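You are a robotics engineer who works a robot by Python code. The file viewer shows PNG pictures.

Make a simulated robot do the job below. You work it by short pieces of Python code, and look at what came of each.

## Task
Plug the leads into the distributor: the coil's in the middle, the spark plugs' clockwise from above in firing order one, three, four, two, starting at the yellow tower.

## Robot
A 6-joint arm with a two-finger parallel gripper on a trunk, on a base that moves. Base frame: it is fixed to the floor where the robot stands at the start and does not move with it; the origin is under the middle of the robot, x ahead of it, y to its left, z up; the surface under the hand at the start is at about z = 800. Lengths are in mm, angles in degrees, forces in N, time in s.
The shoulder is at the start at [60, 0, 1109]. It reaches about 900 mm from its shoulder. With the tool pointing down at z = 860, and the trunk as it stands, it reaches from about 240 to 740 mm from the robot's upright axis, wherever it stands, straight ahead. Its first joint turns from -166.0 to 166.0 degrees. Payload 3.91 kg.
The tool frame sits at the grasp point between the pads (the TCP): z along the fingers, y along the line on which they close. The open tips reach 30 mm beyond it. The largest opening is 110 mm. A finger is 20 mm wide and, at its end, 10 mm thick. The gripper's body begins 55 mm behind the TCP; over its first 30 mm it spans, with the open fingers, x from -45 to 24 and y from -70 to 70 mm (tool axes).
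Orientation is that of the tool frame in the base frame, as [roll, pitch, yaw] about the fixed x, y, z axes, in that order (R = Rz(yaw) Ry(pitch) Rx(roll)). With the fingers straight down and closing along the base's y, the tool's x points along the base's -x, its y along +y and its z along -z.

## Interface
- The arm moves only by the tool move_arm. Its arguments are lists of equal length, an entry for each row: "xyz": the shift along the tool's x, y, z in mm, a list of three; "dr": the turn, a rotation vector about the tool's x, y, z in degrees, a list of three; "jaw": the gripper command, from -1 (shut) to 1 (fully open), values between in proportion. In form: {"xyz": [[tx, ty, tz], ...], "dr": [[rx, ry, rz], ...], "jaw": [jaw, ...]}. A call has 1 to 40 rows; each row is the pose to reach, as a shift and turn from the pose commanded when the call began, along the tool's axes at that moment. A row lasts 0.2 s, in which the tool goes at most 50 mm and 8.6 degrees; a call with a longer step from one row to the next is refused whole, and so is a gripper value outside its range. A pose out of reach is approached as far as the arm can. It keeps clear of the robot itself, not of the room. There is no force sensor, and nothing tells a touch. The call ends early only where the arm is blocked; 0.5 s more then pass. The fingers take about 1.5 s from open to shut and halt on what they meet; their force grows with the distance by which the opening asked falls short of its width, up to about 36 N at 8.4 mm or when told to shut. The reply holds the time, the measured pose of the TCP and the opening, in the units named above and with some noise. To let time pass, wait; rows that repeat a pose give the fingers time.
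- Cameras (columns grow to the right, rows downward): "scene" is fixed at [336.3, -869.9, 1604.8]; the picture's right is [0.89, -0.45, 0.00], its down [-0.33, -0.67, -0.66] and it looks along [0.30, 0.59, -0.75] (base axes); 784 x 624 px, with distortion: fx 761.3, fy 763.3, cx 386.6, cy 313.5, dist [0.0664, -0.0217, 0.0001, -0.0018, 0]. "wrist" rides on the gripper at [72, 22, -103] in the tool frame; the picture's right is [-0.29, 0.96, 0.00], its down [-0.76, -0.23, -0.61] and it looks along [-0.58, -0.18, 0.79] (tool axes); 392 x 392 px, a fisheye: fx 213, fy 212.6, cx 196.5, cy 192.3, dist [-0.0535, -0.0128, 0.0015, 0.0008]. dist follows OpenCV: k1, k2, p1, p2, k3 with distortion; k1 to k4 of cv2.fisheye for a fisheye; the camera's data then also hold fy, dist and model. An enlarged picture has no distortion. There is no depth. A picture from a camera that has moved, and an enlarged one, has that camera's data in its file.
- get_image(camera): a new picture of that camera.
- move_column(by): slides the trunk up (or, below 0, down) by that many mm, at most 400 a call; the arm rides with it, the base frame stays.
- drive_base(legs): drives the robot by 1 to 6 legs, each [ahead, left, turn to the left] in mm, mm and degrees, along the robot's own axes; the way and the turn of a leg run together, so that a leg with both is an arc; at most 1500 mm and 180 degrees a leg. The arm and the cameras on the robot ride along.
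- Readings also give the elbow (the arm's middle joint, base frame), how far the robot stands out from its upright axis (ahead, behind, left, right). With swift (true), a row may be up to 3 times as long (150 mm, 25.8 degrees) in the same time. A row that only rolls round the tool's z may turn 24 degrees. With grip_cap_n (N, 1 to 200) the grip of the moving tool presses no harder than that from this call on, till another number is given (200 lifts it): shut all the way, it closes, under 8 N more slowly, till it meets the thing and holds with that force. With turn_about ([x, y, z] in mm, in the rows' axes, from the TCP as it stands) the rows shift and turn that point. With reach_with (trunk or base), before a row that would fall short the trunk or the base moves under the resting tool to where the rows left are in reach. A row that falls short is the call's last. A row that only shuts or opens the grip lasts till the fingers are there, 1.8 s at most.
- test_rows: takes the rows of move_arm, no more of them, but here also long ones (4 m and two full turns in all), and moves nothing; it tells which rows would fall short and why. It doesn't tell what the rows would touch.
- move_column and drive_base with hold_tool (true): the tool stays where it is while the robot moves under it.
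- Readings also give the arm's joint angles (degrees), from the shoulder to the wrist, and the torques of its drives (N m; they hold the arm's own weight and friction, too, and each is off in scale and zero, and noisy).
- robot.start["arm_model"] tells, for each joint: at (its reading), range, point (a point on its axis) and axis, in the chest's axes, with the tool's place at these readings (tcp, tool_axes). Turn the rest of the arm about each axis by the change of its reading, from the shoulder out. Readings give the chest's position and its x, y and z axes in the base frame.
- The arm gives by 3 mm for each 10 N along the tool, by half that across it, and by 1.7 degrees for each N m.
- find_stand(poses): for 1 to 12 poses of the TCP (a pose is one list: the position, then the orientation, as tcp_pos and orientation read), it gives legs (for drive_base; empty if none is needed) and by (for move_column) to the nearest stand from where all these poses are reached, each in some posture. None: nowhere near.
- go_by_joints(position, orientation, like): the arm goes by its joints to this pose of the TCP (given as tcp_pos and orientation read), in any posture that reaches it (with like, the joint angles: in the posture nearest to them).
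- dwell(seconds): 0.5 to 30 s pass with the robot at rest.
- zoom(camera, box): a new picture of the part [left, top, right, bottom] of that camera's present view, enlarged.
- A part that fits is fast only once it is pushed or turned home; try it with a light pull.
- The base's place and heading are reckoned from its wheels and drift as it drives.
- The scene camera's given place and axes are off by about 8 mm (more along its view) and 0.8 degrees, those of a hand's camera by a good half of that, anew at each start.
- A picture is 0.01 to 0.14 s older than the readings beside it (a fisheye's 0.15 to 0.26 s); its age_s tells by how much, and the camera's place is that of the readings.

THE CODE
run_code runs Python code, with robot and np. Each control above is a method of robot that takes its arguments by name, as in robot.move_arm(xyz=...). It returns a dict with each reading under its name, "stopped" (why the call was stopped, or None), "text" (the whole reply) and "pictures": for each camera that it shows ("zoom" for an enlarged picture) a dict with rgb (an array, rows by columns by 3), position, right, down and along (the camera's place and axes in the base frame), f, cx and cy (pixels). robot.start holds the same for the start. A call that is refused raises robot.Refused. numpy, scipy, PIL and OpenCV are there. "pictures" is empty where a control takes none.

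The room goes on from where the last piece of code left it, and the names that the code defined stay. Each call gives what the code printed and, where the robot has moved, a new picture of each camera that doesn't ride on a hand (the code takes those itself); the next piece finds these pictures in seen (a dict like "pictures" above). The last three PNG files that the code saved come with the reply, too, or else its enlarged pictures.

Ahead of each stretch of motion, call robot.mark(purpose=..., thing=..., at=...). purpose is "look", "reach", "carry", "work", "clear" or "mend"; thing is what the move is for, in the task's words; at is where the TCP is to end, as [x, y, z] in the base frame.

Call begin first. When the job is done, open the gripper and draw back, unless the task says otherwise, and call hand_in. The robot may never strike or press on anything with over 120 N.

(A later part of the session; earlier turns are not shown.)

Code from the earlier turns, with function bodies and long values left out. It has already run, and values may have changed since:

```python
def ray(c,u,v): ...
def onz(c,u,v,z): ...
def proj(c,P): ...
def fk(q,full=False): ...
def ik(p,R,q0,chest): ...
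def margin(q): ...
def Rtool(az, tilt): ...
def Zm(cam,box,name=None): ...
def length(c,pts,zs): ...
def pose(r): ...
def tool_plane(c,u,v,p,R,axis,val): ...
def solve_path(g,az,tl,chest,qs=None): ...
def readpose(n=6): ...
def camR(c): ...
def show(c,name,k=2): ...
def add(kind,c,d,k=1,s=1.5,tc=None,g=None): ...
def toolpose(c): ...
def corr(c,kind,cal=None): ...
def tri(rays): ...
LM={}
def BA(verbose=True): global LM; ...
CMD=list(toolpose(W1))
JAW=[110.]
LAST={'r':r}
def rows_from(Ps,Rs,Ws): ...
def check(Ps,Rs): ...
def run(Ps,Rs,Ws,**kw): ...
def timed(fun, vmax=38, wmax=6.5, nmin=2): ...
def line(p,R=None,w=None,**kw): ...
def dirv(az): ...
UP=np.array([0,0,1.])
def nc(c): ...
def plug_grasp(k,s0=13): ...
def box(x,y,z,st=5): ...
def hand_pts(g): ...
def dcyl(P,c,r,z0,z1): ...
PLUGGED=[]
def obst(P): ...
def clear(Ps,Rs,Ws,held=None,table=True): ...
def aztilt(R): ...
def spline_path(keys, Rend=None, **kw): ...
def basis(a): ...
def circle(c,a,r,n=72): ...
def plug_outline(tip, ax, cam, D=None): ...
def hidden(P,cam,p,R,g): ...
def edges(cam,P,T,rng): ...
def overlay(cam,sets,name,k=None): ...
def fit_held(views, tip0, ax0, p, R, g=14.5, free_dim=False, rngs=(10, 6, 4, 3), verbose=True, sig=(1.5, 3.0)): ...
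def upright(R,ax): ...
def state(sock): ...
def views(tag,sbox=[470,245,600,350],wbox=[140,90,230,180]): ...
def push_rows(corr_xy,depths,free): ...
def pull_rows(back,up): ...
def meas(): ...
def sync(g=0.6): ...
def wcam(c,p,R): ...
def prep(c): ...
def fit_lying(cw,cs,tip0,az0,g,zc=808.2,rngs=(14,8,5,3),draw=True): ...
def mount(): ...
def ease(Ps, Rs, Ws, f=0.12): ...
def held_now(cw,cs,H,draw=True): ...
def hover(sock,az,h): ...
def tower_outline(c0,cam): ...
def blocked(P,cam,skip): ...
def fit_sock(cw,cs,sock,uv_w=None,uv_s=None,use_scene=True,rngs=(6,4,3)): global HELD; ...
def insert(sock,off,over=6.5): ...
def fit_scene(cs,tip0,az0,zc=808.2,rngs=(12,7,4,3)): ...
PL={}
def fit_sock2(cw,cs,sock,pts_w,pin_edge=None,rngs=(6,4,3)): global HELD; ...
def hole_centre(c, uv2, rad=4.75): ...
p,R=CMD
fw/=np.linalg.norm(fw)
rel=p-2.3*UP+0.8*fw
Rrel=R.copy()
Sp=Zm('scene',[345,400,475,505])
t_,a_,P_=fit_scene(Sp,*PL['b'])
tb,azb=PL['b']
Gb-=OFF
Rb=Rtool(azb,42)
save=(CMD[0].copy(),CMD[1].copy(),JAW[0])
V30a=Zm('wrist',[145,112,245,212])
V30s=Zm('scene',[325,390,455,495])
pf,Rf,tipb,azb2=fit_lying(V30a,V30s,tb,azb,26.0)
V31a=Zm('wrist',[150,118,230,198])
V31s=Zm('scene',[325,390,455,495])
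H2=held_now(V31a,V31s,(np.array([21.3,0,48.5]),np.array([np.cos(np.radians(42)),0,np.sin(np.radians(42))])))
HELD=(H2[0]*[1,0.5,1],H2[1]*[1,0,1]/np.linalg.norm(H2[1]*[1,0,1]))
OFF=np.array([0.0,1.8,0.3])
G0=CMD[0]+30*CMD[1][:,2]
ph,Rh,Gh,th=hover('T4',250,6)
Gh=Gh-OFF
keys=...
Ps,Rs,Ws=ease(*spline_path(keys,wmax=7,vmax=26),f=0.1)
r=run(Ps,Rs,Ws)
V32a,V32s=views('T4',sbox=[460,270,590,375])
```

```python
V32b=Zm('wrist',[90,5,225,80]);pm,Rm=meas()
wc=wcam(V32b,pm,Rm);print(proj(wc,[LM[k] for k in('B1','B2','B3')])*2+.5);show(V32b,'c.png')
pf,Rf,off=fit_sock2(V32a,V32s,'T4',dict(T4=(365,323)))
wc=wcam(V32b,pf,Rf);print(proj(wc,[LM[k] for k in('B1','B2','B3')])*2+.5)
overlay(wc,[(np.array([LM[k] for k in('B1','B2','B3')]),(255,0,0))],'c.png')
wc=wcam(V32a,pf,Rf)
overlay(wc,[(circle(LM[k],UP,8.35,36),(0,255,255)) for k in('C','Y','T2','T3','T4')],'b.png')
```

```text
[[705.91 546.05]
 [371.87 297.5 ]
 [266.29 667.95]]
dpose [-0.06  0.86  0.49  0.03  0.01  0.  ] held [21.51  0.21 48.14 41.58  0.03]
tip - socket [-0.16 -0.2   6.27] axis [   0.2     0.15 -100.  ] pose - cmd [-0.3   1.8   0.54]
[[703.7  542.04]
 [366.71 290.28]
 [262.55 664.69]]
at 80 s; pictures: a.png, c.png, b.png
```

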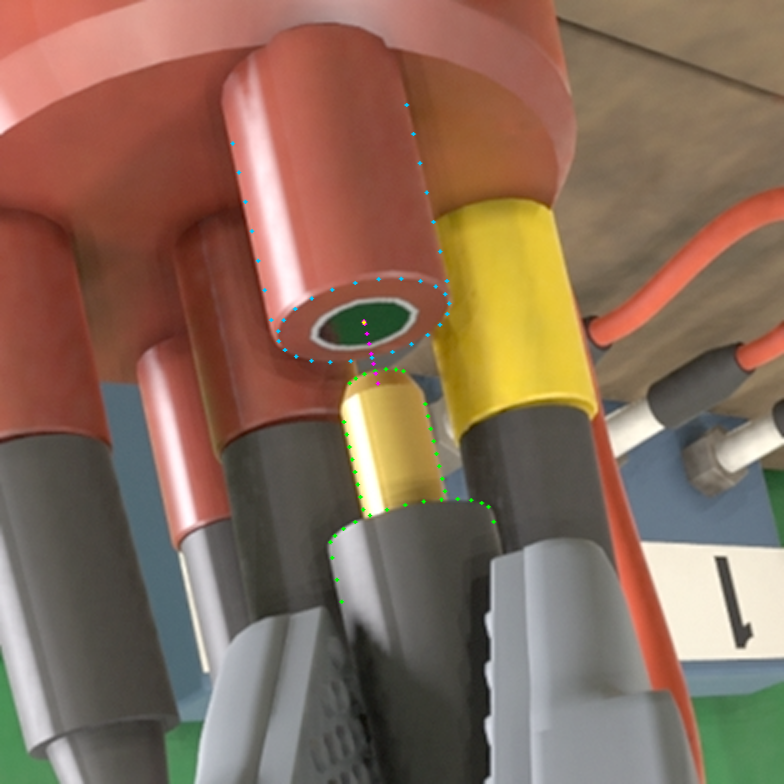

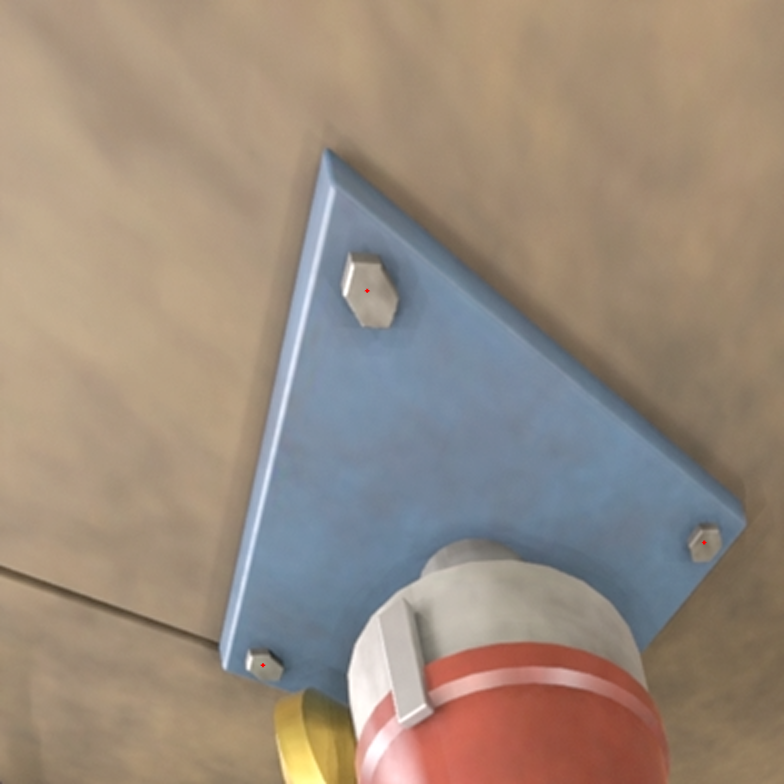

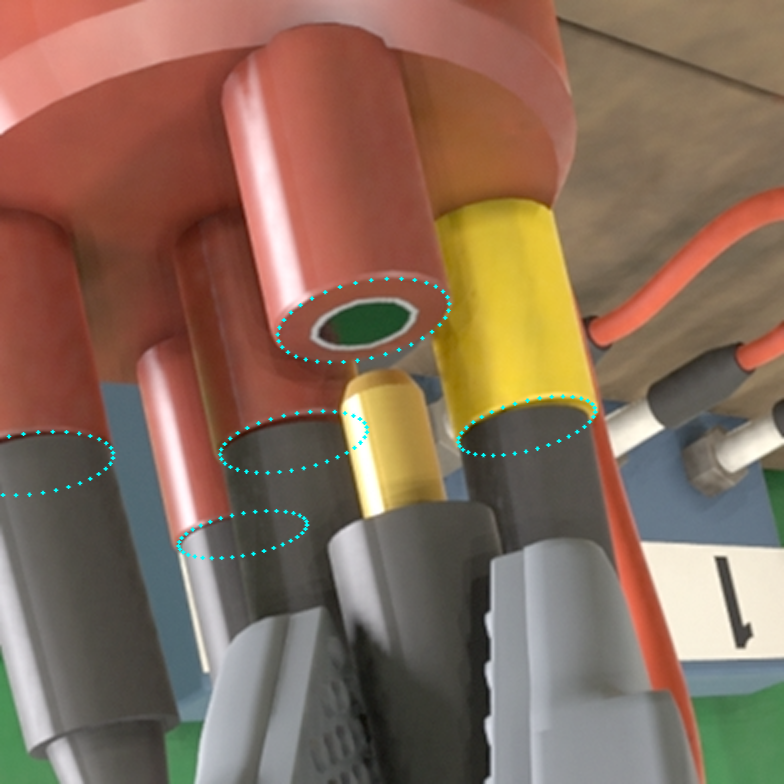

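```python
off=np.array([-0.25,-0.5,6.15])
robot.mark(purpose='work',thing="push spark plug 2's plug home",at=(pf-21*UP).tolist())
r=insert('T4',off,over=8);state('T4')
V33a,V33s=views('T4',sbox=[460,270,590,375],wbox=[155,115,220,180])
```

```text
t 80.8 stopped None tcp [ 740.8 -437.4  963.5] cam-derived [ 744.18 -436.3   964.92] minus cmd [0.38 0.63 2.04] rot [ 0.04 -0.34 -0.14] grip 14.3
  q [2.9, 46.1, 0.0, 95.7, 72.4, 48.3, -128.5] tau [-1.17, -14.16, -0.16, -3.79, 0.37, 0.54, 0.05] chest [204.0, -563.8, 1109.0]
dtau [-0.99  1.7  -0.02  0.36 -0.16  0.03  0.01]
t 81.9 stopped None tcp [ 743.  -436.5  955.2] cam-derived [ 744.13 -436.58  955.78] minus cmd [-0.63 -2.27  8.6 ] rot [ 0.26 -0.38 -0.17] grip 14.3
  q [2.9, 47.7, 0.0, 95.5, 73.7, 48.2, -130.4] tau [-2.42, -6.96, -0.03, -1.23, -0.47, -0.97, -0.08] chest [203.9, -566.4, 1108.6]
dtau [-2.24  8.9   0.11  2.92 -1.   -1.48 -0.12]
tip - socket [  0.96  -0.74 -14.41] axis [   0.66    0.45 -100.  ]
at 82 s; pictures: scene, a.png, b.png
```

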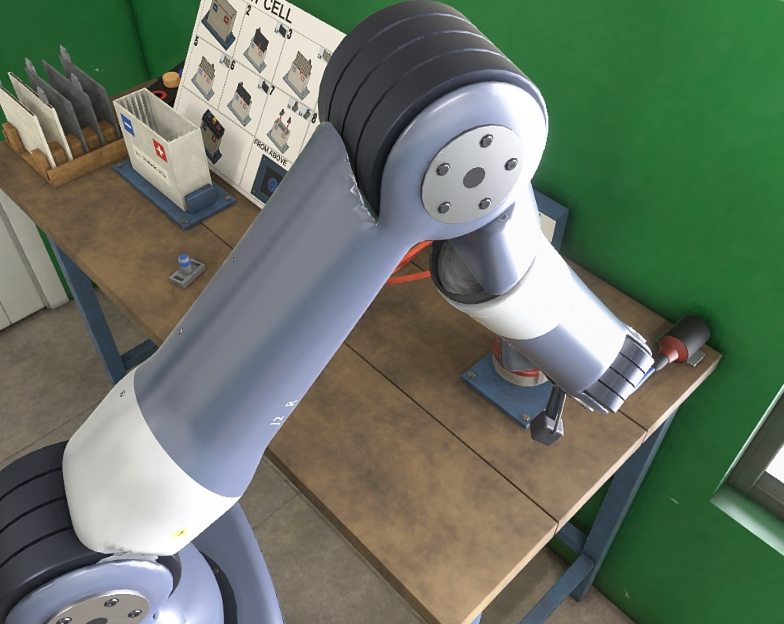

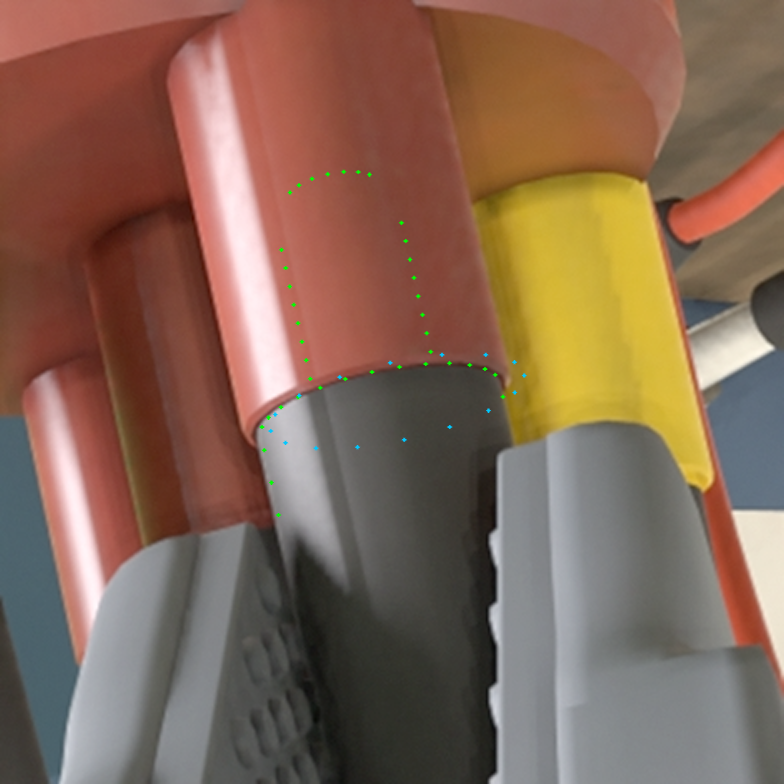

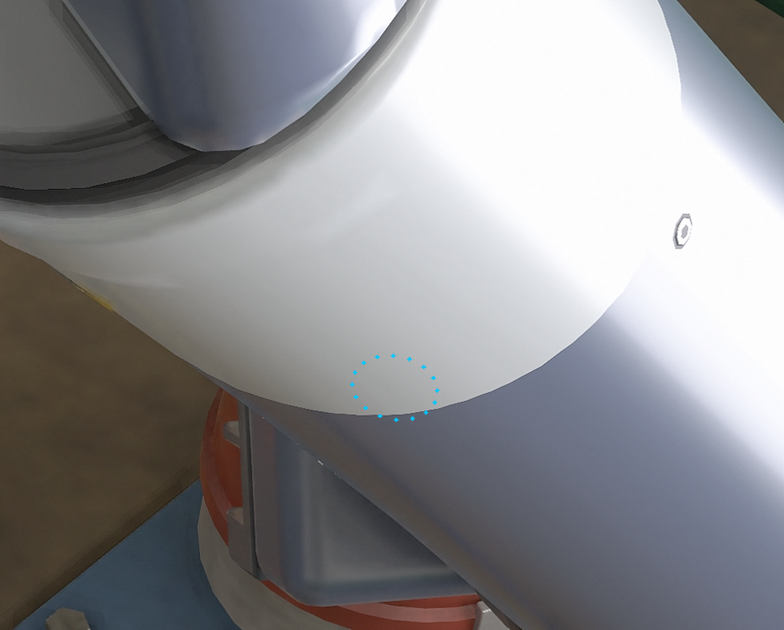

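```python
robot.mark(purpose='work',thing="try spark plug 2's plug with a light pull",at=meas()[0].tolist())
r=run(*pull_rows(7.2,3.0));print('dtau',np.array(r['joint torques'])-LAST['tau0']);state('T4')
V34a,V34s=views('T4',sbox=[460,270,590,375],wbox=[155,115,220,180]);show(LAST['c'],'b.png')
```

```text
t 83.0 stopped None tcp [ 743.3 -436.2  955.5] cam-derived [ 743.66 -436.52  957.33] minus cmd [ 0.12  1.14 -0.05] rot [ 0.01 -0.03 -0.07] grip 14.4
  q [2.9, 47.2, 0.0, 95.5, 72.8, 48.1, -129.4] tau [0.06, -19.44, 0.1, -6.26, 1.2, 1.04, 0.0] chest [205.0, -564.2, 1108.2]
dtau [ 0.24 -3.58  0.24 -2.11  0.67  0.53 -0.04]
tip - socket [  0.16  -0.88 -12.99] axis [   0.06    0.03 -100.  ]
at 83 s; pictures: scene, a.png, b.png
```

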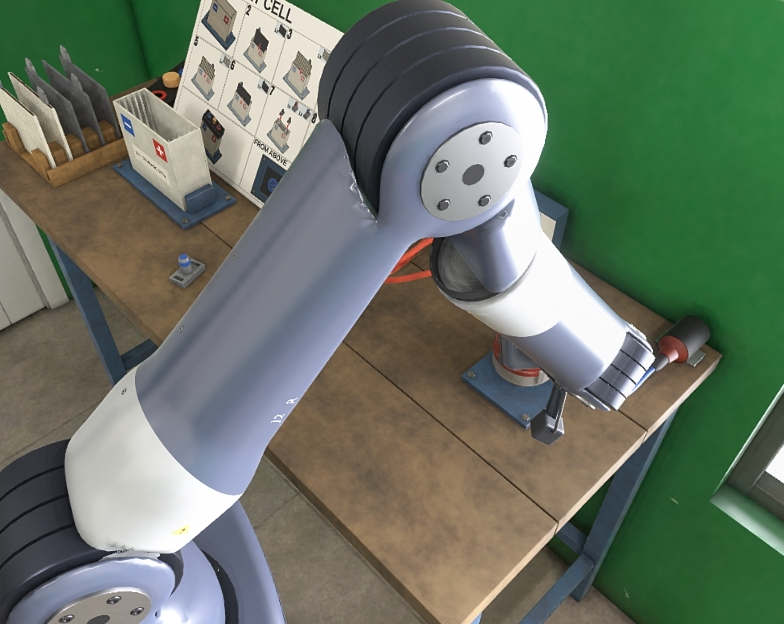

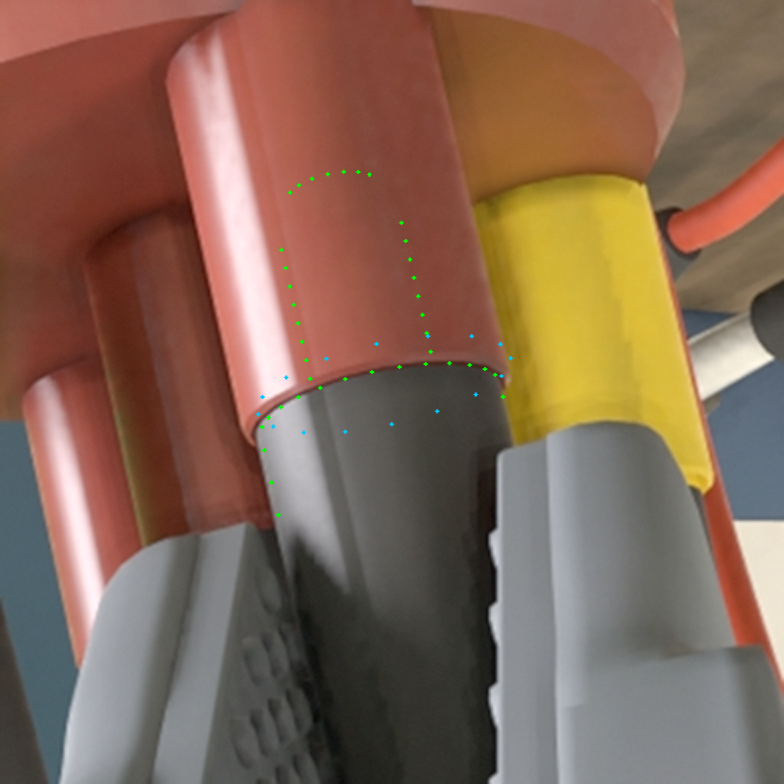

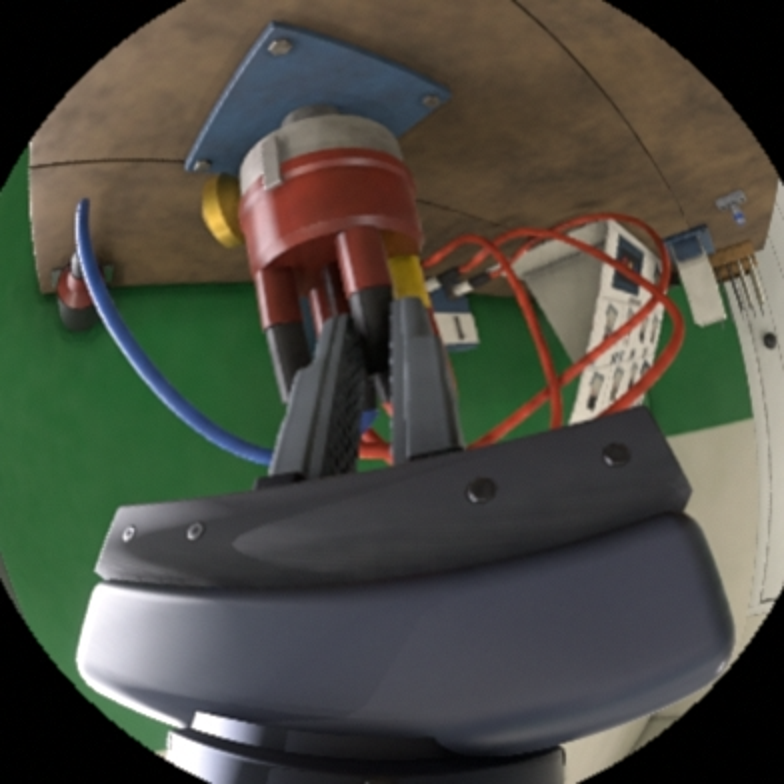

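```python
PLUGGED.append('T4')
p,R=CMD;fw=R[:,2].copy();fw[2]=0;fw/=np.linalg.norm(fw)
rel=p-2.3*UP+0.8*fw;Rrel=R.copy()
save=(CMD[0].copy(),CMD[1].copy(),JAW[0]);CMD[0]=rel;JAW[0]=26
G0=rel+30*R[:,2]
keys=[(0.2,G0-32*Rrel[:,2],250,-48,26),(0.5,np.array([690,-468,985.]),250,-36,60),(1,np.array([555,-455,1010.]),250,-8,110)]
Ps,Rs,Ws=ease(*spline_path(keys,wmax=7,vmax=32),f=0.15);Ws=[26 if i<3 else 110 for i in range(len(Ws))];check(Ps,Rs);clear(Ps,Rs,[26,26,26,41,56,71,86,101]+[110]*20)
CMD[0],CMD[1],JAW[0]=save
robot.mark(purpose='clear',thing="spark plug 2's plug",at=Ps[-1].tolist())
r=run([rel,rel],[Rrel,Rrel],[0,26])
assert r['grip_width']>22
r=run(Ps,Rs,Ws)
F1=Zm('scene',[470,260,600,365],'a.png');F2=Zm('scene',[340,170,640,410],'b.png');show(LAST['c'],'c.png')
```

```text
rows 11 ik err 0.0 margin 36 max dq 12 min|J6| 45 end q [-15.1   11.16   0.   116.29   8.68  48.12 -59.8 ]
clearance fingers/body/plug
[[  3.  13.  34.  56.  71.  87. 105. 123. 136. 142. 143.]
 [ 68.  88. 114. 133. 142. 148. 156. 166. 174. 177. 177.]]
t 83.9 stopped None tcp [ 744.8 -436.9  955.4] cam-derived [ 744.99 -435.44  955.68] minus cmd [1.18 1.47 0.6 ] rot [-0.14  0.1  -0.05] grip 26.1
  q [2.8, 47.4, 0.0, 95.2, 72.6, 48.1, -129.0] tau [0.41, -15.36, 0.13, -3.8, 0.57, 0.55, -0.1] chest [204.7, -564.5, 1108.4]
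t 86.6 stopped None tcp [ 553.2 -457.4 1040.1] cam-derived [ 554.6  -456.19 1041.16] minus cmd [1.03 2.73 1.45] rot [ 0.22 -0.48  0.04] grip 109.2
  q [-15.3, 11.3, 0.0, 116.4, 8.8, 47.6, -59.8] tau [0.36, -6.72, -0.05, -5.59, 0.18, -0.06, -0.11] chest [203.6, -564.4, 1108.2]
at 87 s; pictures: scene, a.png, b.png, c.png
```

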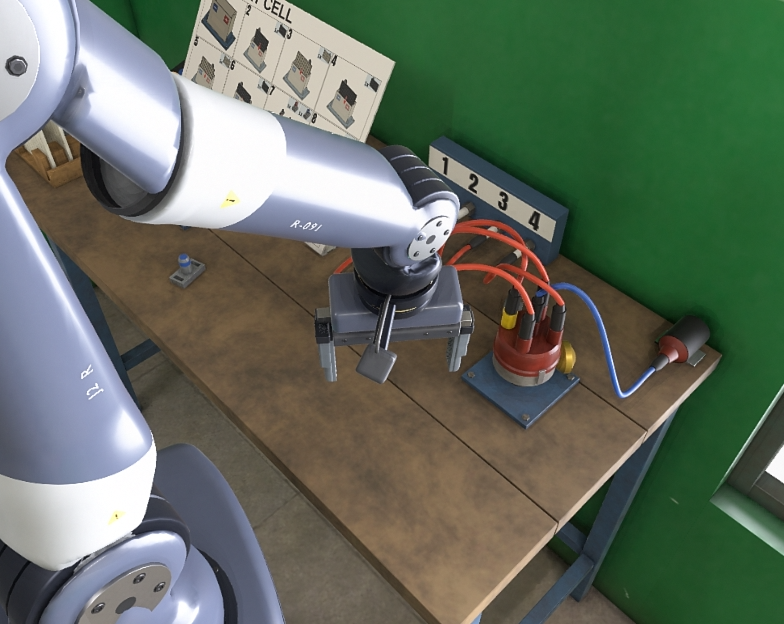

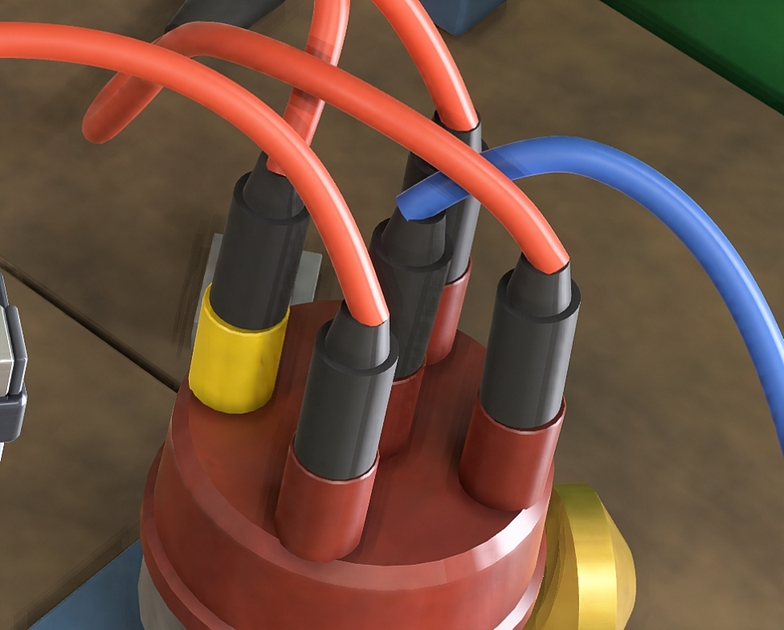

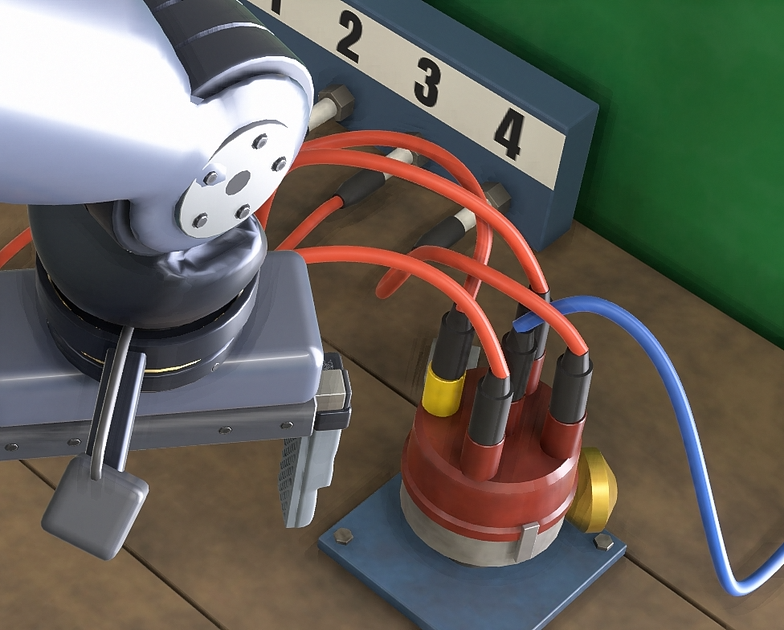

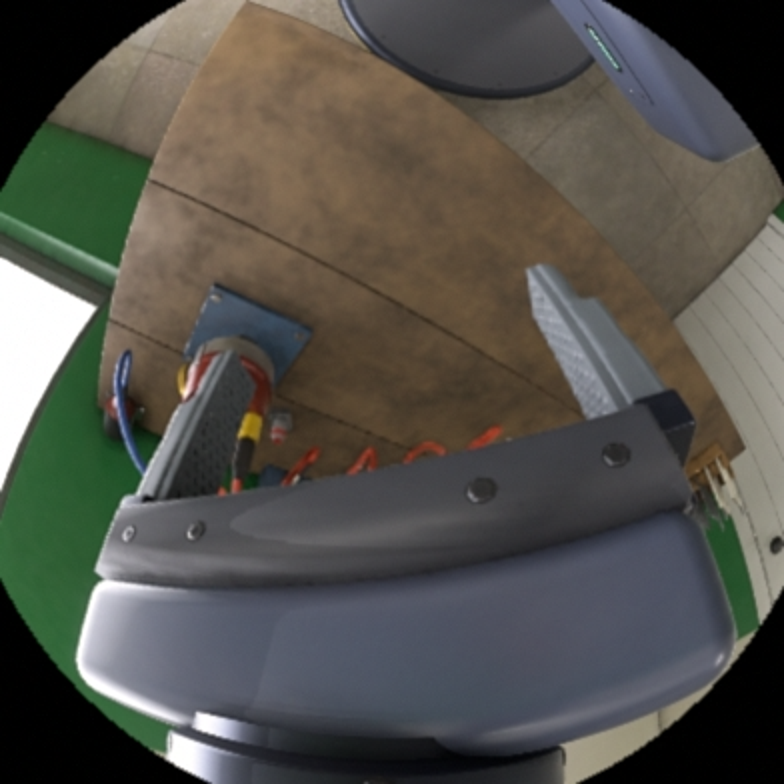

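```python
F1c=corr(F1,'s')
overlay(F1c,[(circle(LM[k]+30*UP,UP,7.8,30),(0,255,0)) for k in('C','Y','T2','T3','T4')]+[(circle(LM[k],UP,7.8,30),(0,255,255)) for k in('C','Y','T2','T3','T4')],'a.png')
c=np.array(LM['C'][:2])
for k,l in(('Y',1),('T2',3),('T3',4),('T4',2)):
    d=LM[k][:2]-c;print('lead',l,'bearing (counter-clockwise positive)',round(np.degrees(np.arctan2(d[1],d[0]))))
F3=Zm('wrist',[105,190,165,250]);show(F3,'b.png')
```

```text
lead 1 bearing (counter-clockwise positive) 127
lead 3 bearing (counter-clockwise positive) 38
lead 4 bearing (counter-clockwise positive) -52
lead 2 bearing (counter-clockwise positive) -142
at 87 s; pictures: a.png, b.png
```

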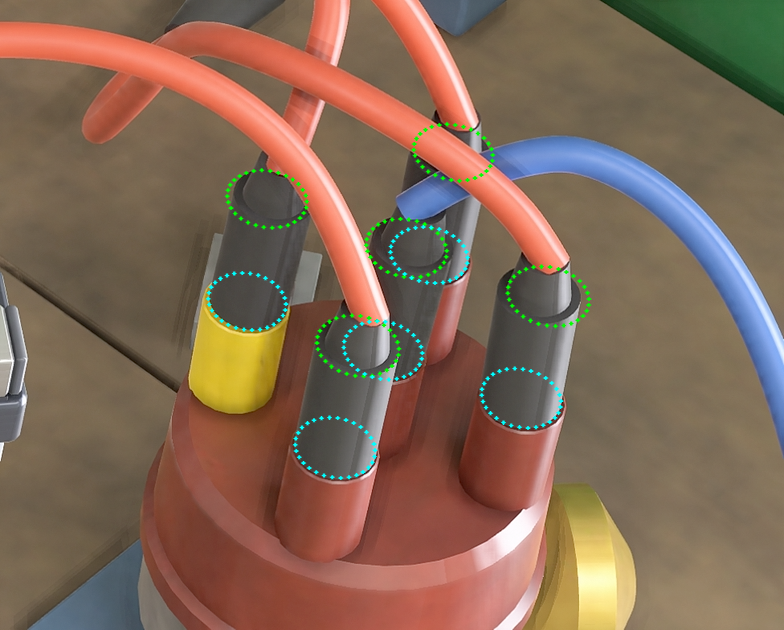

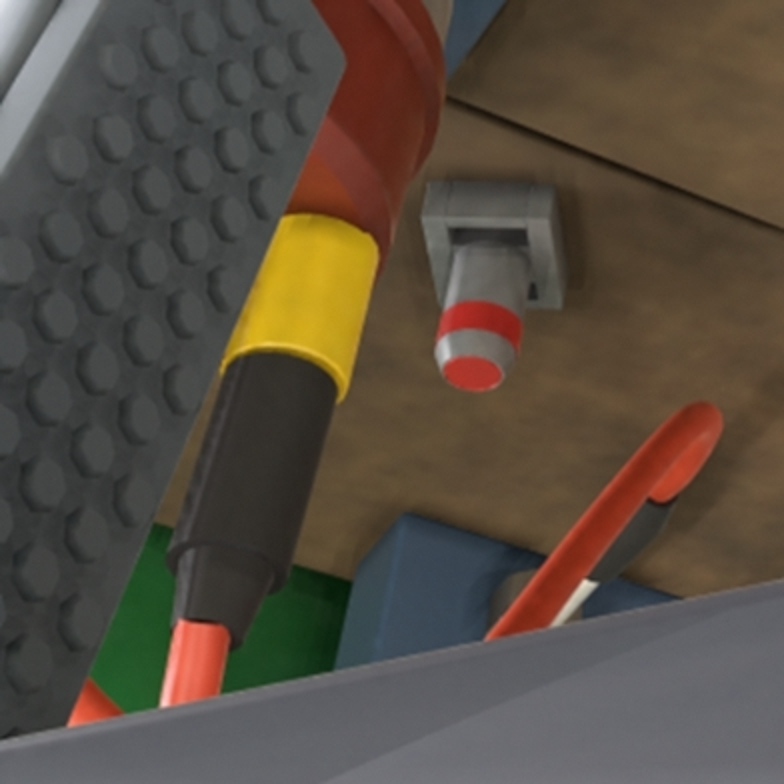

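Request:
hand_in()

```text
Handed in.
```

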